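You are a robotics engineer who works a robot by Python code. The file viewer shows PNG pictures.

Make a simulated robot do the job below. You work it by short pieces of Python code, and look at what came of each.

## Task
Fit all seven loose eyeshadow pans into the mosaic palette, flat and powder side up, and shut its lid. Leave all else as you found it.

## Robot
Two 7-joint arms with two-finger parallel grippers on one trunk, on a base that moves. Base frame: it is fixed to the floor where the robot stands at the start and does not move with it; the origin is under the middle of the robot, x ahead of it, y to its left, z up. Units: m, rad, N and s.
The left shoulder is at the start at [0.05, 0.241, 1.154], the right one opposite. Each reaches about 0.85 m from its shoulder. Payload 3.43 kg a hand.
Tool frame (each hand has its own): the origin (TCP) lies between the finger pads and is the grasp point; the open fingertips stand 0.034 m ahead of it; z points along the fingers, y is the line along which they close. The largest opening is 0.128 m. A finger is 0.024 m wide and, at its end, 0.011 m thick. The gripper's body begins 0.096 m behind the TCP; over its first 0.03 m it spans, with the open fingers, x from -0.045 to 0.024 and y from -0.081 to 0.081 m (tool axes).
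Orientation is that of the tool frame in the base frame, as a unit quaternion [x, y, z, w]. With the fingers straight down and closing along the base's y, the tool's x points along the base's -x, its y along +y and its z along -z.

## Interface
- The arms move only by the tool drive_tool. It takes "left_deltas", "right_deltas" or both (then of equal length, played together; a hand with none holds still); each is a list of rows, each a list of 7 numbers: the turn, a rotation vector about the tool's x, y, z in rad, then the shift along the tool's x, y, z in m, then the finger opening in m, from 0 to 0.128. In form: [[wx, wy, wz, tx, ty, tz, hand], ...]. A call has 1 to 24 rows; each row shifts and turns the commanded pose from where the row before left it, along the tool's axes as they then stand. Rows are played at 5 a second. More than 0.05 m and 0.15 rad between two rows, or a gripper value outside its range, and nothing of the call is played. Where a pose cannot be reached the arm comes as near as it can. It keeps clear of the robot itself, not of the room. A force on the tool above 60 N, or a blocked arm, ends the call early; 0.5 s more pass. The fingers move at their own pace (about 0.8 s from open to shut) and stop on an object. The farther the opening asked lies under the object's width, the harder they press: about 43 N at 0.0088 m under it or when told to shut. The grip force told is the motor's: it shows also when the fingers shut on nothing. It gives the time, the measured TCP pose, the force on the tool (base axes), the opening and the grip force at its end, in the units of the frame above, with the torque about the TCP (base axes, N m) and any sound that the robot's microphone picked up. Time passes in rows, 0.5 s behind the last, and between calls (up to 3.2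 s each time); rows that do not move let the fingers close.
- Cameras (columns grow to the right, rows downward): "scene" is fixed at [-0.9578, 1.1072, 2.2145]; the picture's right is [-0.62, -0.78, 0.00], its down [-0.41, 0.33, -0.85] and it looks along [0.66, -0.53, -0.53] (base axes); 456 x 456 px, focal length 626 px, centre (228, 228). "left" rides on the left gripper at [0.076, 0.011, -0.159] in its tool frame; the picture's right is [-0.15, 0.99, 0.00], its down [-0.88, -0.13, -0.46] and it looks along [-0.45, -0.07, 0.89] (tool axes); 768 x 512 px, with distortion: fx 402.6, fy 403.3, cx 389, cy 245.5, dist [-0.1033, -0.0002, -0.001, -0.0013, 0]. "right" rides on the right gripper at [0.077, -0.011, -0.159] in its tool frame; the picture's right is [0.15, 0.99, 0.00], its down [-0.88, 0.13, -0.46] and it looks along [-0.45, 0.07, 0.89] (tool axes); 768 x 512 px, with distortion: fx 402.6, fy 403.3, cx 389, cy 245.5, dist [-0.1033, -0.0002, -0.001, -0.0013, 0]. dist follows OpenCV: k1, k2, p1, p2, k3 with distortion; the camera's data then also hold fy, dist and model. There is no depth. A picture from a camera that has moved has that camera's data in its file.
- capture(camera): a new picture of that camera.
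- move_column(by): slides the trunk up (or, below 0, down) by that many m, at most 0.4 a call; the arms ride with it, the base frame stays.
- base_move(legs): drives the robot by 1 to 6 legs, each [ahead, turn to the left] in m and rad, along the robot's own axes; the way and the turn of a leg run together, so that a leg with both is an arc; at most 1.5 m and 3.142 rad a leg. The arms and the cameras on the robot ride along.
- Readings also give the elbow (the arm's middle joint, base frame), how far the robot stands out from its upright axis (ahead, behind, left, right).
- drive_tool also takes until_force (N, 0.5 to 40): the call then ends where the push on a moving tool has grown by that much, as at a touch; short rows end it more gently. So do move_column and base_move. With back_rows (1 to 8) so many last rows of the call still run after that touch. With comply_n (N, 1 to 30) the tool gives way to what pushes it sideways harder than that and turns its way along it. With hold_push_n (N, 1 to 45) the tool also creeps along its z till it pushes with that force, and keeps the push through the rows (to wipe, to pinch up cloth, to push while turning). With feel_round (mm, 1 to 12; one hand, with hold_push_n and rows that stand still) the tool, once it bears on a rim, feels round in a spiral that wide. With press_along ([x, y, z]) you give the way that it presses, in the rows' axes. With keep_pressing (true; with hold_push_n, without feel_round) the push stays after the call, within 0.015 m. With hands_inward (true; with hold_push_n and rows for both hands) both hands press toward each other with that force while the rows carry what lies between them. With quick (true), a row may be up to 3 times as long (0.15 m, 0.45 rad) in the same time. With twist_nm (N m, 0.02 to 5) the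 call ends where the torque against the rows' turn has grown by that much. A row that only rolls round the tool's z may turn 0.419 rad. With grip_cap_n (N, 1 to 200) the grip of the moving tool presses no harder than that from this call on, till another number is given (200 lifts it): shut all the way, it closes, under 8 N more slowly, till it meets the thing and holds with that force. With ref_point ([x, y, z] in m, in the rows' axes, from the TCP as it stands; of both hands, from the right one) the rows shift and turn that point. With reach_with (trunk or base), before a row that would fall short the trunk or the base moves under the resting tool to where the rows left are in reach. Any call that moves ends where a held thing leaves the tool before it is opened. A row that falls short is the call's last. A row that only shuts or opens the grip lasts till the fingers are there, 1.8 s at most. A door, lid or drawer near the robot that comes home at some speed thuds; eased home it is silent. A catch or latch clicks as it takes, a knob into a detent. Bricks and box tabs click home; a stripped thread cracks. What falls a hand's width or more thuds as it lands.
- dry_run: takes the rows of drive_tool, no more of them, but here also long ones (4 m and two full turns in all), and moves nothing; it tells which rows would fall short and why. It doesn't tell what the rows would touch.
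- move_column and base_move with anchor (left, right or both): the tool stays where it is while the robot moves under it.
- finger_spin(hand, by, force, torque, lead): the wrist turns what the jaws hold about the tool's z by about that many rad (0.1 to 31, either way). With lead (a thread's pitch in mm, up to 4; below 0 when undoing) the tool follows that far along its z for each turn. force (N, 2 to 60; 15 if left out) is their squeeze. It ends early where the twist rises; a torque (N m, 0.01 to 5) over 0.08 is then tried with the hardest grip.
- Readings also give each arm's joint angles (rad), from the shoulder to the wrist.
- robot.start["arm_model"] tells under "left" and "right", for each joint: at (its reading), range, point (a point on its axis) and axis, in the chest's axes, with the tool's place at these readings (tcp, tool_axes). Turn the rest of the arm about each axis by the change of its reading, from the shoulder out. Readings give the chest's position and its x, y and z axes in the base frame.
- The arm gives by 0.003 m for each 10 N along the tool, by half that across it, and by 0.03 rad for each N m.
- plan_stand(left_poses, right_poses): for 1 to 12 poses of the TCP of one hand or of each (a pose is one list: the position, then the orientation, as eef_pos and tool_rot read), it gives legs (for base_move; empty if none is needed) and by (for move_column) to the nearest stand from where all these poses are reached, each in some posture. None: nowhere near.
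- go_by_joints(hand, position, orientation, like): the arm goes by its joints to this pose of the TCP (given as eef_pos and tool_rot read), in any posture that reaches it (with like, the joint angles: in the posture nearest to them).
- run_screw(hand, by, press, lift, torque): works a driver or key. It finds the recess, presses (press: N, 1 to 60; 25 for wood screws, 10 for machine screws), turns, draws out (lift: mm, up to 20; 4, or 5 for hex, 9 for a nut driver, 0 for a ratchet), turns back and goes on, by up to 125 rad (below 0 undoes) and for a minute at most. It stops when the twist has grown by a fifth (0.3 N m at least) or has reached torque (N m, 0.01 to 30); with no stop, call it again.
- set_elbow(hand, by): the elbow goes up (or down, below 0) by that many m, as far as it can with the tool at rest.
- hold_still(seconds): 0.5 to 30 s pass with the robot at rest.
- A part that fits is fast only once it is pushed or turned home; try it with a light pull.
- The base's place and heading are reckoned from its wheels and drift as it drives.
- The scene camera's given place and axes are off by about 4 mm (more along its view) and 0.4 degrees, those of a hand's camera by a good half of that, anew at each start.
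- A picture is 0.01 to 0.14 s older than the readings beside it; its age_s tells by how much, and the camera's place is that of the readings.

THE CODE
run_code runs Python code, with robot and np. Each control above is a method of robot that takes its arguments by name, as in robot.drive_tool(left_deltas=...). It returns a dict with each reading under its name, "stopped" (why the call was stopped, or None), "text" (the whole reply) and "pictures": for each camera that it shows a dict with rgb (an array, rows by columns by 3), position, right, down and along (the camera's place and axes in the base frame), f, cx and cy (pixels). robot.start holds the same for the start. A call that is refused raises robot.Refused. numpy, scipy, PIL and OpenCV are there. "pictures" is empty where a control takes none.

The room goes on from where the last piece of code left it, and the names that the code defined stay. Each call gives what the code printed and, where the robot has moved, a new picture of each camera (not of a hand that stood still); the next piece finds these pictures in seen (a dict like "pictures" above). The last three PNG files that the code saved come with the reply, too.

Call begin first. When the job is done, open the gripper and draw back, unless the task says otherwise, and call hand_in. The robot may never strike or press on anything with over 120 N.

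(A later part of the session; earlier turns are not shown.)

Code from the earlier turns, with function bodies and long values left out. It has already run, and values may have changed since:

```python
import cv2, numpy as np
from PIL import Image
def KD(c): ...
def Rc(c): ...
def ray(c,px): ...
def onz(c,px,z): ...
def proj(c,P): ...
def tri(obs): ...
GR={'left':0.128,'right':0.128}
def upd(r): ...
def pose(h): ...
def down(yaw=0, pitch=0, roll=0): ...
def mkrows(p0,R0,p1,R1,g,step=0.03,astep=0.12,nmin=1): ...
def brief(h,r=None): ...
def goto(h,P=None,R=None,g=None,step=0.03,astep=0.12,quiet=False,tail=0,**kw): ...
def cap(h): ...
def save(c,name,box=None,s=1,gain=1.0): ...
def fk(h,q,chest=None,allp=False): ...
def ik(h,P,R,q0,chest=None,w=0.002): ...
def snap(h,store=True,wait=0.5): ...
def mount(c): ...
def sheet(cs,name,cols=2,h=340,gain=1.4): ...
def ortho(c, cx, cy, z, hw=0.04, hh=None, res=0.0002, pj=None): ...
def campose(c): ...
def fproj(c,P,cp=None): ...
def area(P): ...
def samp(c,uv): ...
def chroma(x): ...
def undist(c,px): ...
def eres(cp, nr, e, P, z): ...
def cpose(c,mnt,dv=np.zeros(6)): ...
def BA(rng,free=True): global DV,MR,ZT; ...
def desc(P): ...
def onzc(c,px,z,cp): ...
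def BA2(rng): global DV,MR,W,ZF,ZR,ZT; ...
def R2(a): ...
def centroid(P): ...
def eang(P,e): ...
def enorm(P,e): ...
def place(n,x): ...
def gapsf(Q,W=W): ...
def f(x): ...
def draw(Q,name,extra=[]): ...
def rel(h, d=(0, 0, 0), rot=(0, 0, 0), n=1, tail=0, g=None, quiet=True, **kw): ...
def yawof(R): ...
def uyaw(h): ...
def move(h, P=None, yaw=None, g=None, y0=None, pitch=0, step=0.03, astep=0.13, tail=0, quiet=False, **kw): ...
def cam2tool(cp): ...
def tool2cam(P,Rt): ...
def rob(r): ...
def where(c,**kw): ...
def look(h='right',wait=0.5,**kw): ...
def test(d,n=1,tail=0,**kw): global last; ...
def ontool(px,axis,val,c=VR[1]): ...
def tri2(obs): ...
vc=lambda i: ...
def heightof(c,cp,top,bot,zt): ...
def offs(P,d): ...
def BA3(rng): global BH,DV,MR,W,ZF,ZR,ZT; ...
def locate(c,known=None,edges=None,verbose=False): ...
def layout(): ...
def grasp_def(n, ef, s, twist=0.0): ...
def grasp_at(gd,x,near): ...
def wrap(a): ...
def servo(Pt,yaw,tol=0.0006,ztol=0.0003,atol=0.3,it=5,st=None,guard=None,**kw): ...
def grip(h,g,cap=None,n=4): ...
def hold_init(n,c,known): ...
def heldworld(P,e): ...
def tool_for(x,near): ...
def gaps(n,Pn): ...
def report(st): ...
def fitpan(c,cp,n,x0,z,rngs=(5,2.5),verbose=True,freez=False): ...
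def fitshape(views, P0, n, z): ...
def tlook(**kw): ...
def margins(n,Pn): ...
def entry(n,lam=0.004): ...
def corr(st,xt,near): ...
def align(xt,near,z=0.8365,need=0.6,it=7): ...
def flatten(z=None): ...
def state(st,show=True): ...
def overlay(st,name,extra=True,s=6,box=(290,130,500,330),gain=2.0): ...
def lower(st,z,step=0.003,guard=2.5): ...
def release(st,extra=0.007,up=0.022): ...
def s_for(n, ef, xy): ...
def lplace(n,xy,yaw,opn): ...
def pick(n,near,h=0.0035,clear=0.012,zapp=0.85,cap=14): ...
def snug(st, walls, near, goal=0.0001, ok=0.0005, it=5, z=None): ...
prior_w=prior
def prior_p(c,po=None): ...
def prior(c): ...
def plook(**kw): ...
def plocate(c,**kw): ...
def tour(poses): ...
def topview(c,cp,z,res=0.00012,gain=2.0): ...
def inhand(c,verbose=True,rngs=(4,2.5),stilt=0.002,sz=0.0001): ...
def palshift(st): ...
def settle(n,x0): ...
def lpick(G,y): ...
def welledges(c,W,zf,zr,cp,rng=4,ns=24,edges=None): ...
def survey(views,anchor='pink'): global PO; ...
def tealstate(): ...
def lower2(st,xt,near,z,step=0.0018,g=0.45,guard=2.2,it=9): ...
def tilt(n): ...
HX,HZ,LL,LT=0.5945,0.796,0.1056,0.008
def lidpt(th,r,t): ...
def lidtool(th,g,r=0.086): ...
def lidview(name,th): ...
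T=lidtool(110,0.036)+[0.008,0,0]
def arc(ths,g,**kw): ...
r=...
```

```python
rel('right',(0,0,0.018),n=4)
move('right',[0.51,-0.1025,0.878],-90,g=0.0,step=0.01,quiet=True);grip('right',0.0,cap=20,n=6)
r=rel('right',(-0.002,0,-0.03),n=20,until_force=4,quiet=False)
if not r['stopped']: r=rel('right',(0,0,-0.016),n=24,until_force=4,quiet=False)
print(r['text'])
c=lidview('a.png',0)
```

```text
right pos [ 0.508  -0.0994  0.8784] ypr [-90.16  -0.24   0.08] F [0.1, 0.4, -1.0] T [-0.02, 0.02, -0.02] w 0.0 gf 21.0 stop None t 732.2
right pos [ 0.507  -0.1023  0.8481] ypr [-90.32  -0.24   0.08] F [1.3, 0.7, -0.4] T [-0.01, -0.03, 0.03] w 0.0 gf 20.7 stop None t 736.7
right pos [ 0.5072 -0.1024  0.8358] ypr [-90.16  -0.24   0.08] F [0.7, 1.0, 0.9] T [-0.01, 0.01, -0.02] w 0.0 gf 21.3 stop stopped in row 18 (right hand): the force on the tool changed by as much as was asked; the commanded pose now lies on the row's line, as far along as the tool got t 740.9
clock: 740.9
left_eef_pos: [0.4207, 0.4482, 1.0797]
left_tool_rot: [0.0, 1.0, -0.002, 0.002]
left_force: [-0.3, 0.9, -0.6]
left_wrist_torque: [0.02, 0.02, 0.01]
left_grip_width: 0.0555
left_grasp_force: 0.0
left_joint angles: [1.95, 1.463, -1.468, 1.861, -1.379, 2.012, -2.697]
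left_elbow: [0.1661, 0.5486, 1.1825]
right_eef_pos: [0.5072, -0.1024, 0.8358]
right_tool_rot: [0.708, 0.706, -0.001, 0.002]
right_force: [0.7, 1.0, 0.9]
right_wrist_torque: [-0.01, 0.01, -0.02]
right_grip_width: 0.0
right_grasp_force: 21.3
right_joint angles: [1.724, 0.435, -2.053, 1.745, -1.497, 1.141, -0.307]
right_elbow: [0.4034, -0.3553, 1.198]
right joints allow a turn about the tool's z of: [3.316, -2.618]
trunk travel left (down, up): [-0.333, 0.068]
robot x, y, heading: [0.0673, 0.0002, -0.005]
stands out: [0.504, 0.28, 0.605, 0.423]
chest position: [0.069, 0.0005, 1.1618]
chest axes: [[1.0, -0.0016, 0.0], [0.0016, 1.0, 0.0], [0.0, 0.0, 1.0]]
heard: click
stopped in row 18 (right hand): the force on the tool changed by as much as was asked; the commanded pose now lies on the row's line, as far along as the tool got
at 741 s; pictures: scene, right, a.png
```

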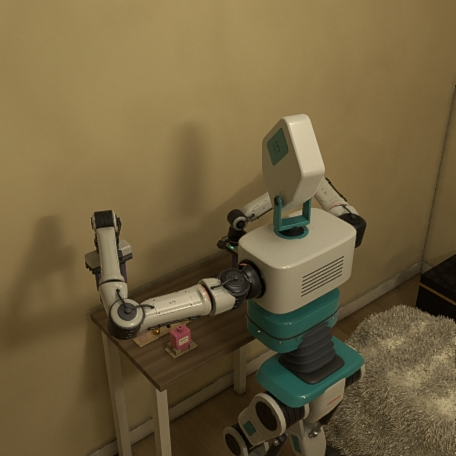

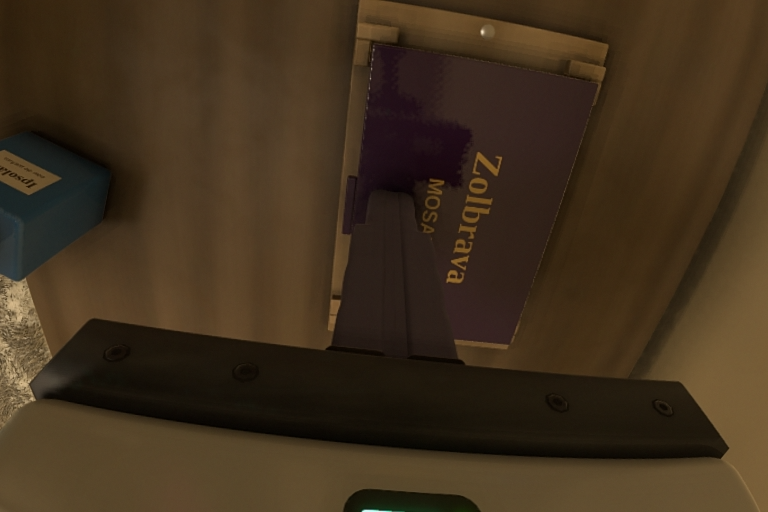

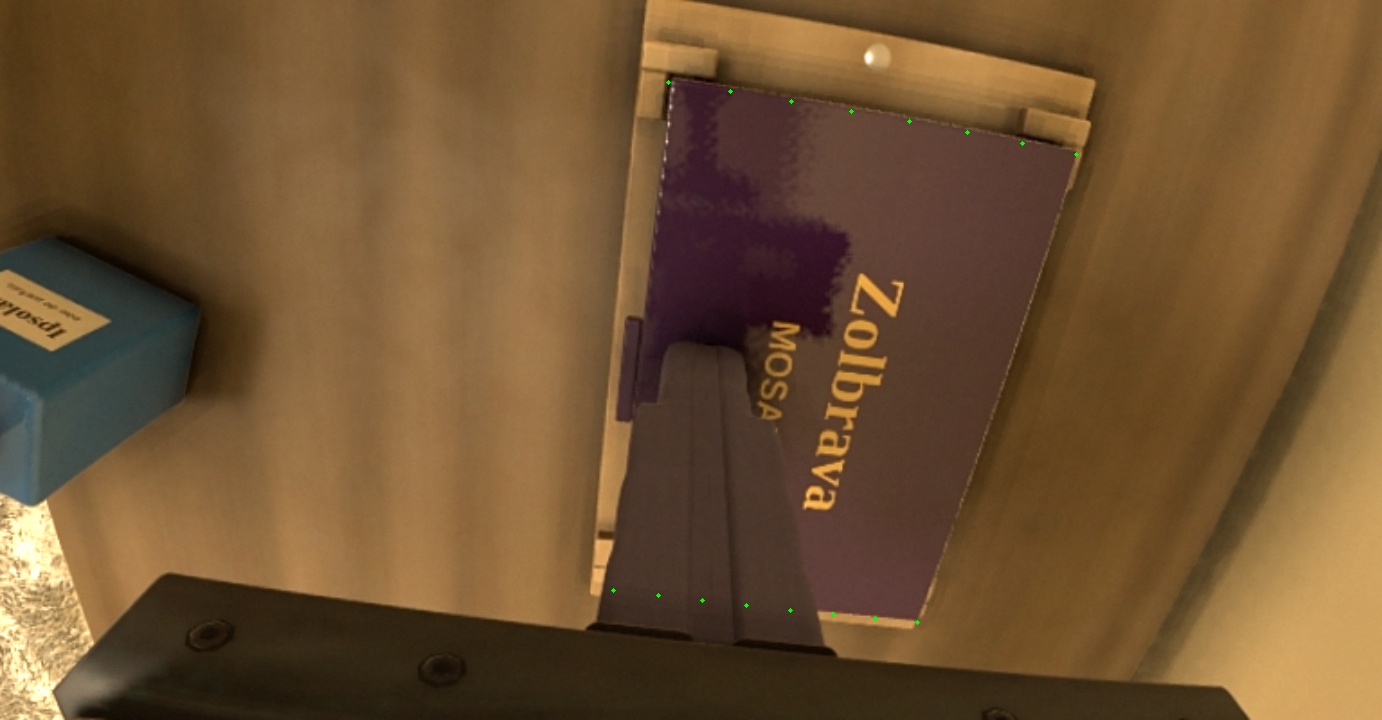

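```python
r=rel('right',(0,0,-0.004),n=10,until_force=8,quiet=False);print([l for l in r['text'].split('\n') if 'heard' in l])
rel('right',(0,0,0.012),n=3)
for xx in (0.578,0.503):
    move('right',[xx,-0.1025,0.844],-90,step=0.012,quiet=True,tail=1)
    r=rel('right',(0,0,-0.012),n=20,until_force=3,quiet=False);c=snap('right',store=False);print('z',cam2tool(prior_w(c))[0],[l for l in r['text'].split('\n') if 'heard' in l])
    rel('right',(0,0,0.01),n=3)
move('right',[0.50,-0.06,0.93],-90,quiet=True)
move('right',[0.45,-0.02,0.93],-20,g=0.128,quiet=True)
move('right',[0.45,0.02,0.865],-20,quiet=True)
c=snap('right',store=False);save(c,'a.png',(60,130,460,380),3.2,2.2)
```

```text
right pos [ 0.5076 -0.1022  0.8357] ypr [-90.16   0.08  -0.08] F [-0.6, 0.7, 5.0] T [0.02, 0.05, 0.0] w 0.0 gf 20.6 stop None t 743.6
[]
right pos [ 0.5783 -0.1018  0.8368] ypr [-89.68  -0.41   0.24] F [-0.1, 1.1, 0.3] T [0.04, -0.03, 0.01] w 0.0 gf 21.5 stop stopped in row 20 (right hand): the force on the tool changed by as much as was asked; the commanded pose now lies on the row's line, as far along as the tool got t 750.8
z [ 0.5783 -0.1018  0.8366] []
right pos [ 0.5027 -0.1043  0.8367] ypr [-90.16   0.16  -0.32] F [0.1, 0.6, 0.2] T [-0.04, 0.0, 0.02] w 0.0 gf 20.5 stop stopped in row 16 (right hand): the force on the tool changed by as much as was asked; the commanded pose now lies on the row's line, as far along as the tool got t 757.8
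z [ 0.5023 -0.1044  0.8368] []
at 764 s; pictures: scene, right, a.png
```

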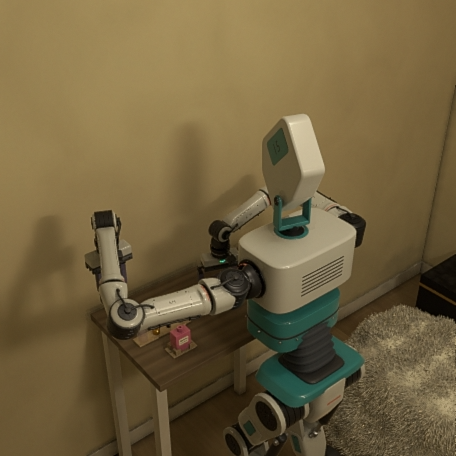

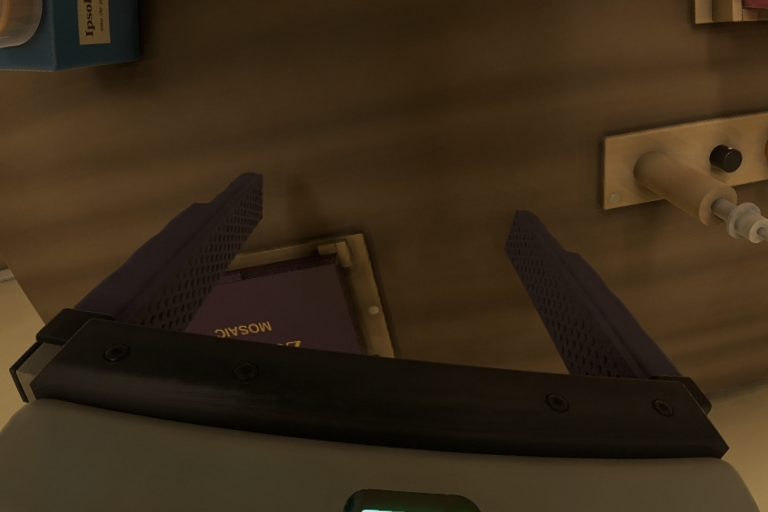

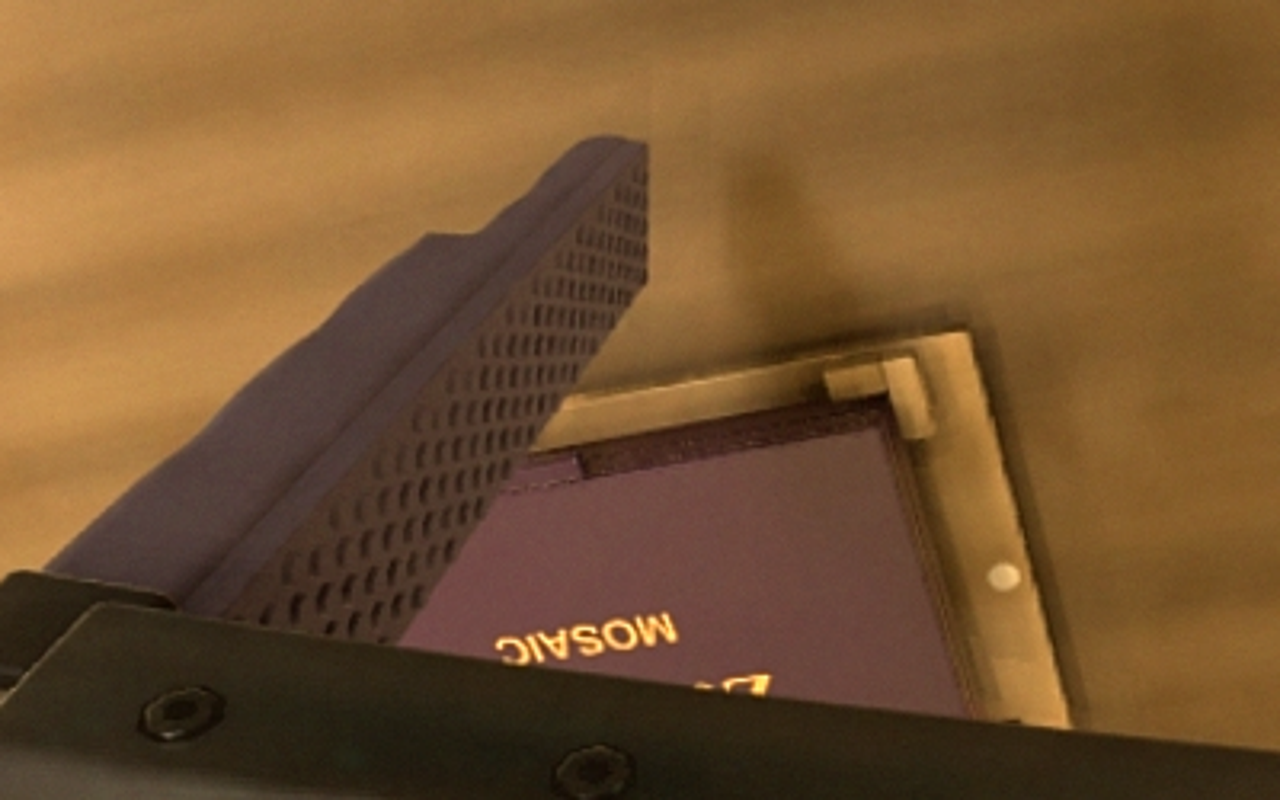

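```python
move('right',[0.45,0.02,0.97],-20,quiet=True)
move('right',[0.44,0.0,1.08],0,quiet=True)
c=snap('right',store=False);save(c,'a.png',s=1.5,gain=1.5)
move('right',[0.42,-0.33,1.07],0,g=0.128)
move('left',[0.43,0.33,1.08],0,g=0.128,tail=4)
upd(robot.hold_still(seconds=2));brief('left');brief('right')
```

```text
clock: 766.7
left_eef_pos: [0.4208, 0.4481, 1.0794]
left_tool_rot: [0.001, 1.0, -0.002, 0.002]
left_force: [-0.2, -0.2, -0.1]
left_wrist_torque: [0.02, -0.02, 0.0]
left_grip_width: 0.0555
left_grasp_force: 0.1
left_joint angles: [1.95, 1.463, -1.468, 1.861, -1.379, 2.011, -2.697]
left_elbow: [0.1672, 0.5449, 1.1854]
right_eef_pos: [0.4355, -0.0024, 1.0842]
right_tool_rot: [0.002, 1.0, 0.002, 0.001]
right_force: [0.3, 0.0, 0.5]
right_wrist_torque: [-0.04, 0.01, 0.04]
right_grip_width: 0.128
right_grasp_force: 0.0
right_joint angles: [1.993, 0.25, -1.525, 1.723, -1.145, 1.649, -1.639]
right_elbow: [0.3958, -0.3007, 1.2867]
right joints allow a turn about the tool's z of: [5.411, -1.396]
trunk travel left (down, up): [-0.333, 0.068]
robot x, y, heading: [0.0672, 0.0002, -0.005]
stands out: [0.413, 0.28, 0.605, 0.348]
chest position: [0.0693, -0.0006, 1.1604]
chest axes: [[1.0, -0.0016, -0.0001], [0.0016, 1.0, 0.0], [0.0001, 0.0, 1.0]]
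Traceback (most recent call last):
  File "code86", line 3, in <module>
    move('right',[0.44,0.0,1.08],0,quiet=True)
    ~~~~^^^^^^^^^^^^^^^^^^^^^^^^^^^^^^^^^^^^^^
  File "code19", line 23, in move
    if (e>0.006 or r['stopped']) and 'until_force' not in kw: print(r['text']);raise RuntimeError('off by %.4f'%e)
                                                                               ^^^^^^^^^^^^^^^^^^^^^^^^^^^^^^^^^^^
RuntimeError: off by 0.0066
at 767 s; pictures: scene, right
```

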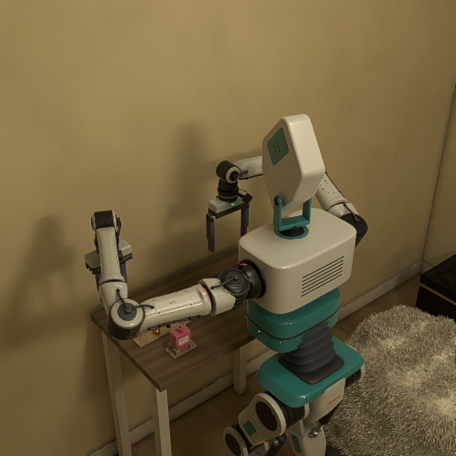

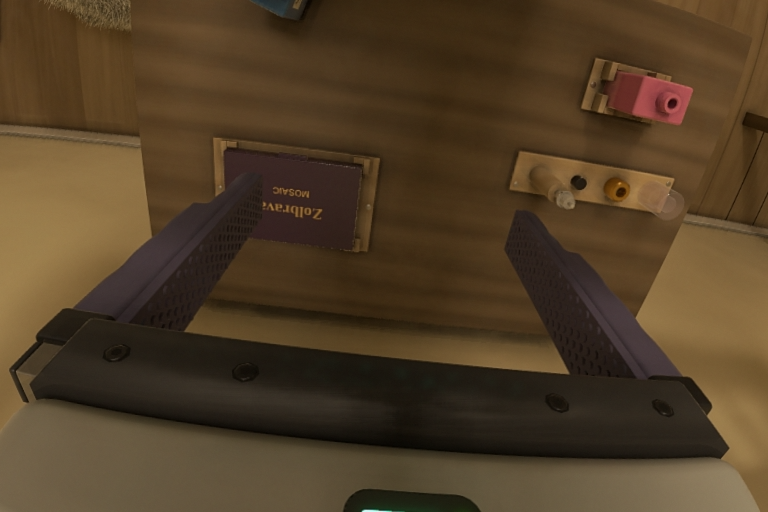

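```python
goto('right',[0.42,-0.33,1.07],down(0),g=0.128,step=0.02,tail=1)
grip('left',0.128,n=5)
upd(robot.hold_still(seconds=2));brief('left');brief('right')
save(cap('left'),'a.png',(0,0,500,400),2,1.4)
```

```text
right pos [ 0.4215 -0.3302  1.0668] ypr [-0.46 -0.11  0.23] F [0.0, -0.4, 0.1] T [0.01, 0.02, -0.01] w 0.128 gf 0.1 stop None t 770.5
left pos [0.4208 0.4482 1.0797] ypr [ 0.   -0.23 -0.23] F [0.6, -0.5, 0.2] T [-0.02, -0.01, -0.02] w 0.1275 gf 0.0 stop None t 773.5
left pos [0.4208 0.4482 1.0797] ypr [ 0.   -0.23 -0.23] F [0.4, -0.2, 0.2] T [-0.02, 0.0, 0.0] w 0.1275 gf 0.1 stop None t 775.5
right pos [ 0.4222 -0.3285  1.0661] ypr [-0.46 -0.11  0.12] F [-0.4, 0.9, 0.0] T [0.02, -0.04, -0.01] w 0.128 gf 0.1 stop None t 775.5
at 776 s; pictures: scene, right, left, a.png
```

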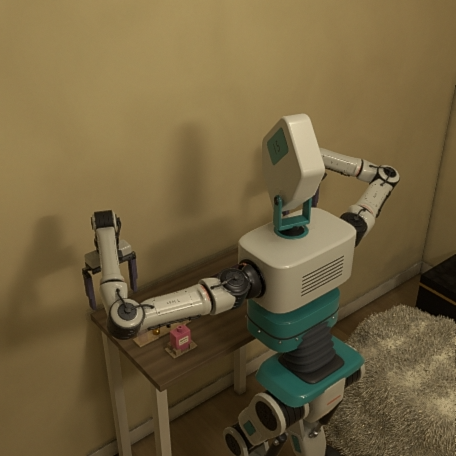

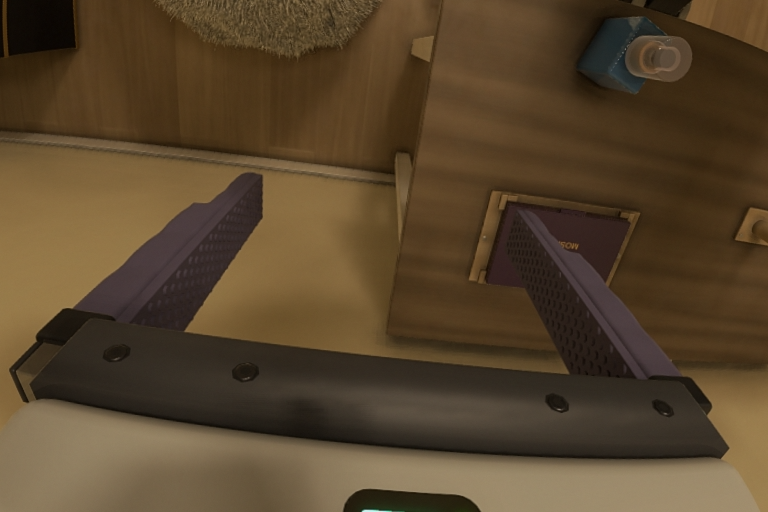

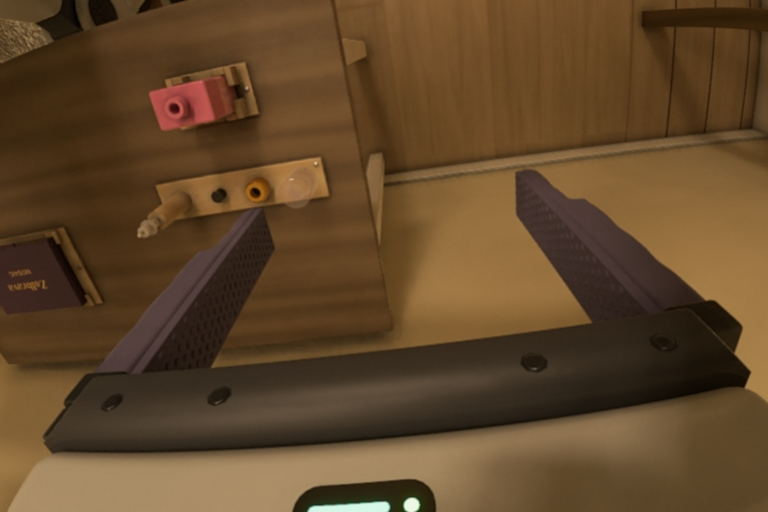

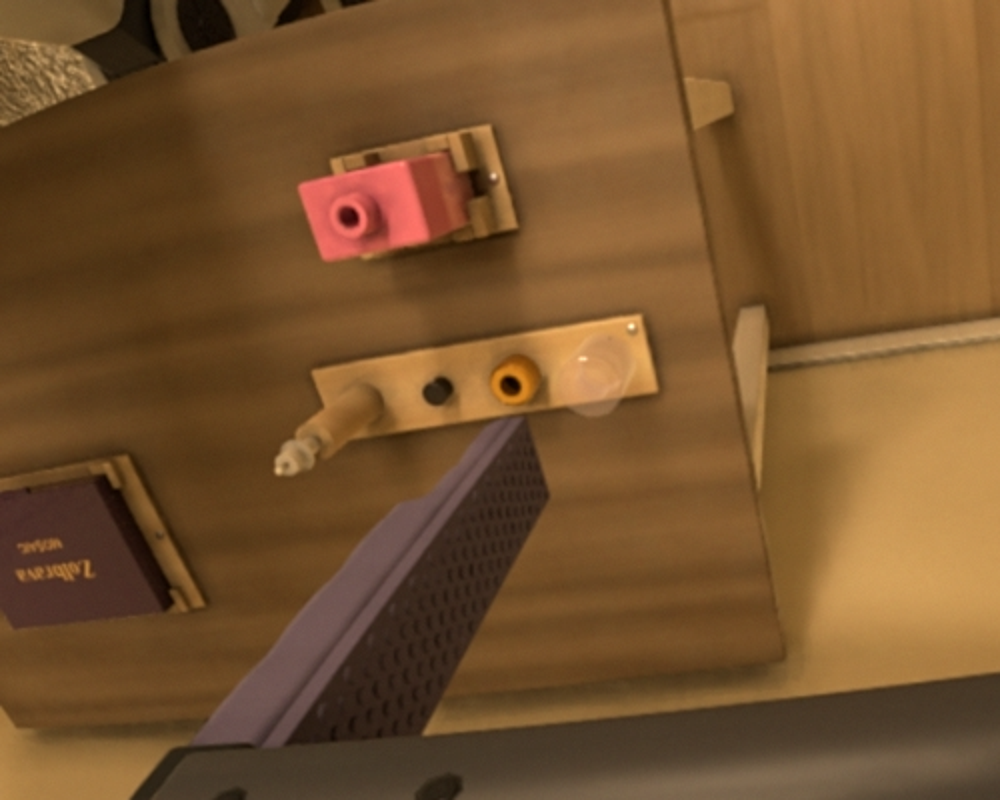

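Request:
hand_in()

```text
Handed in.
```

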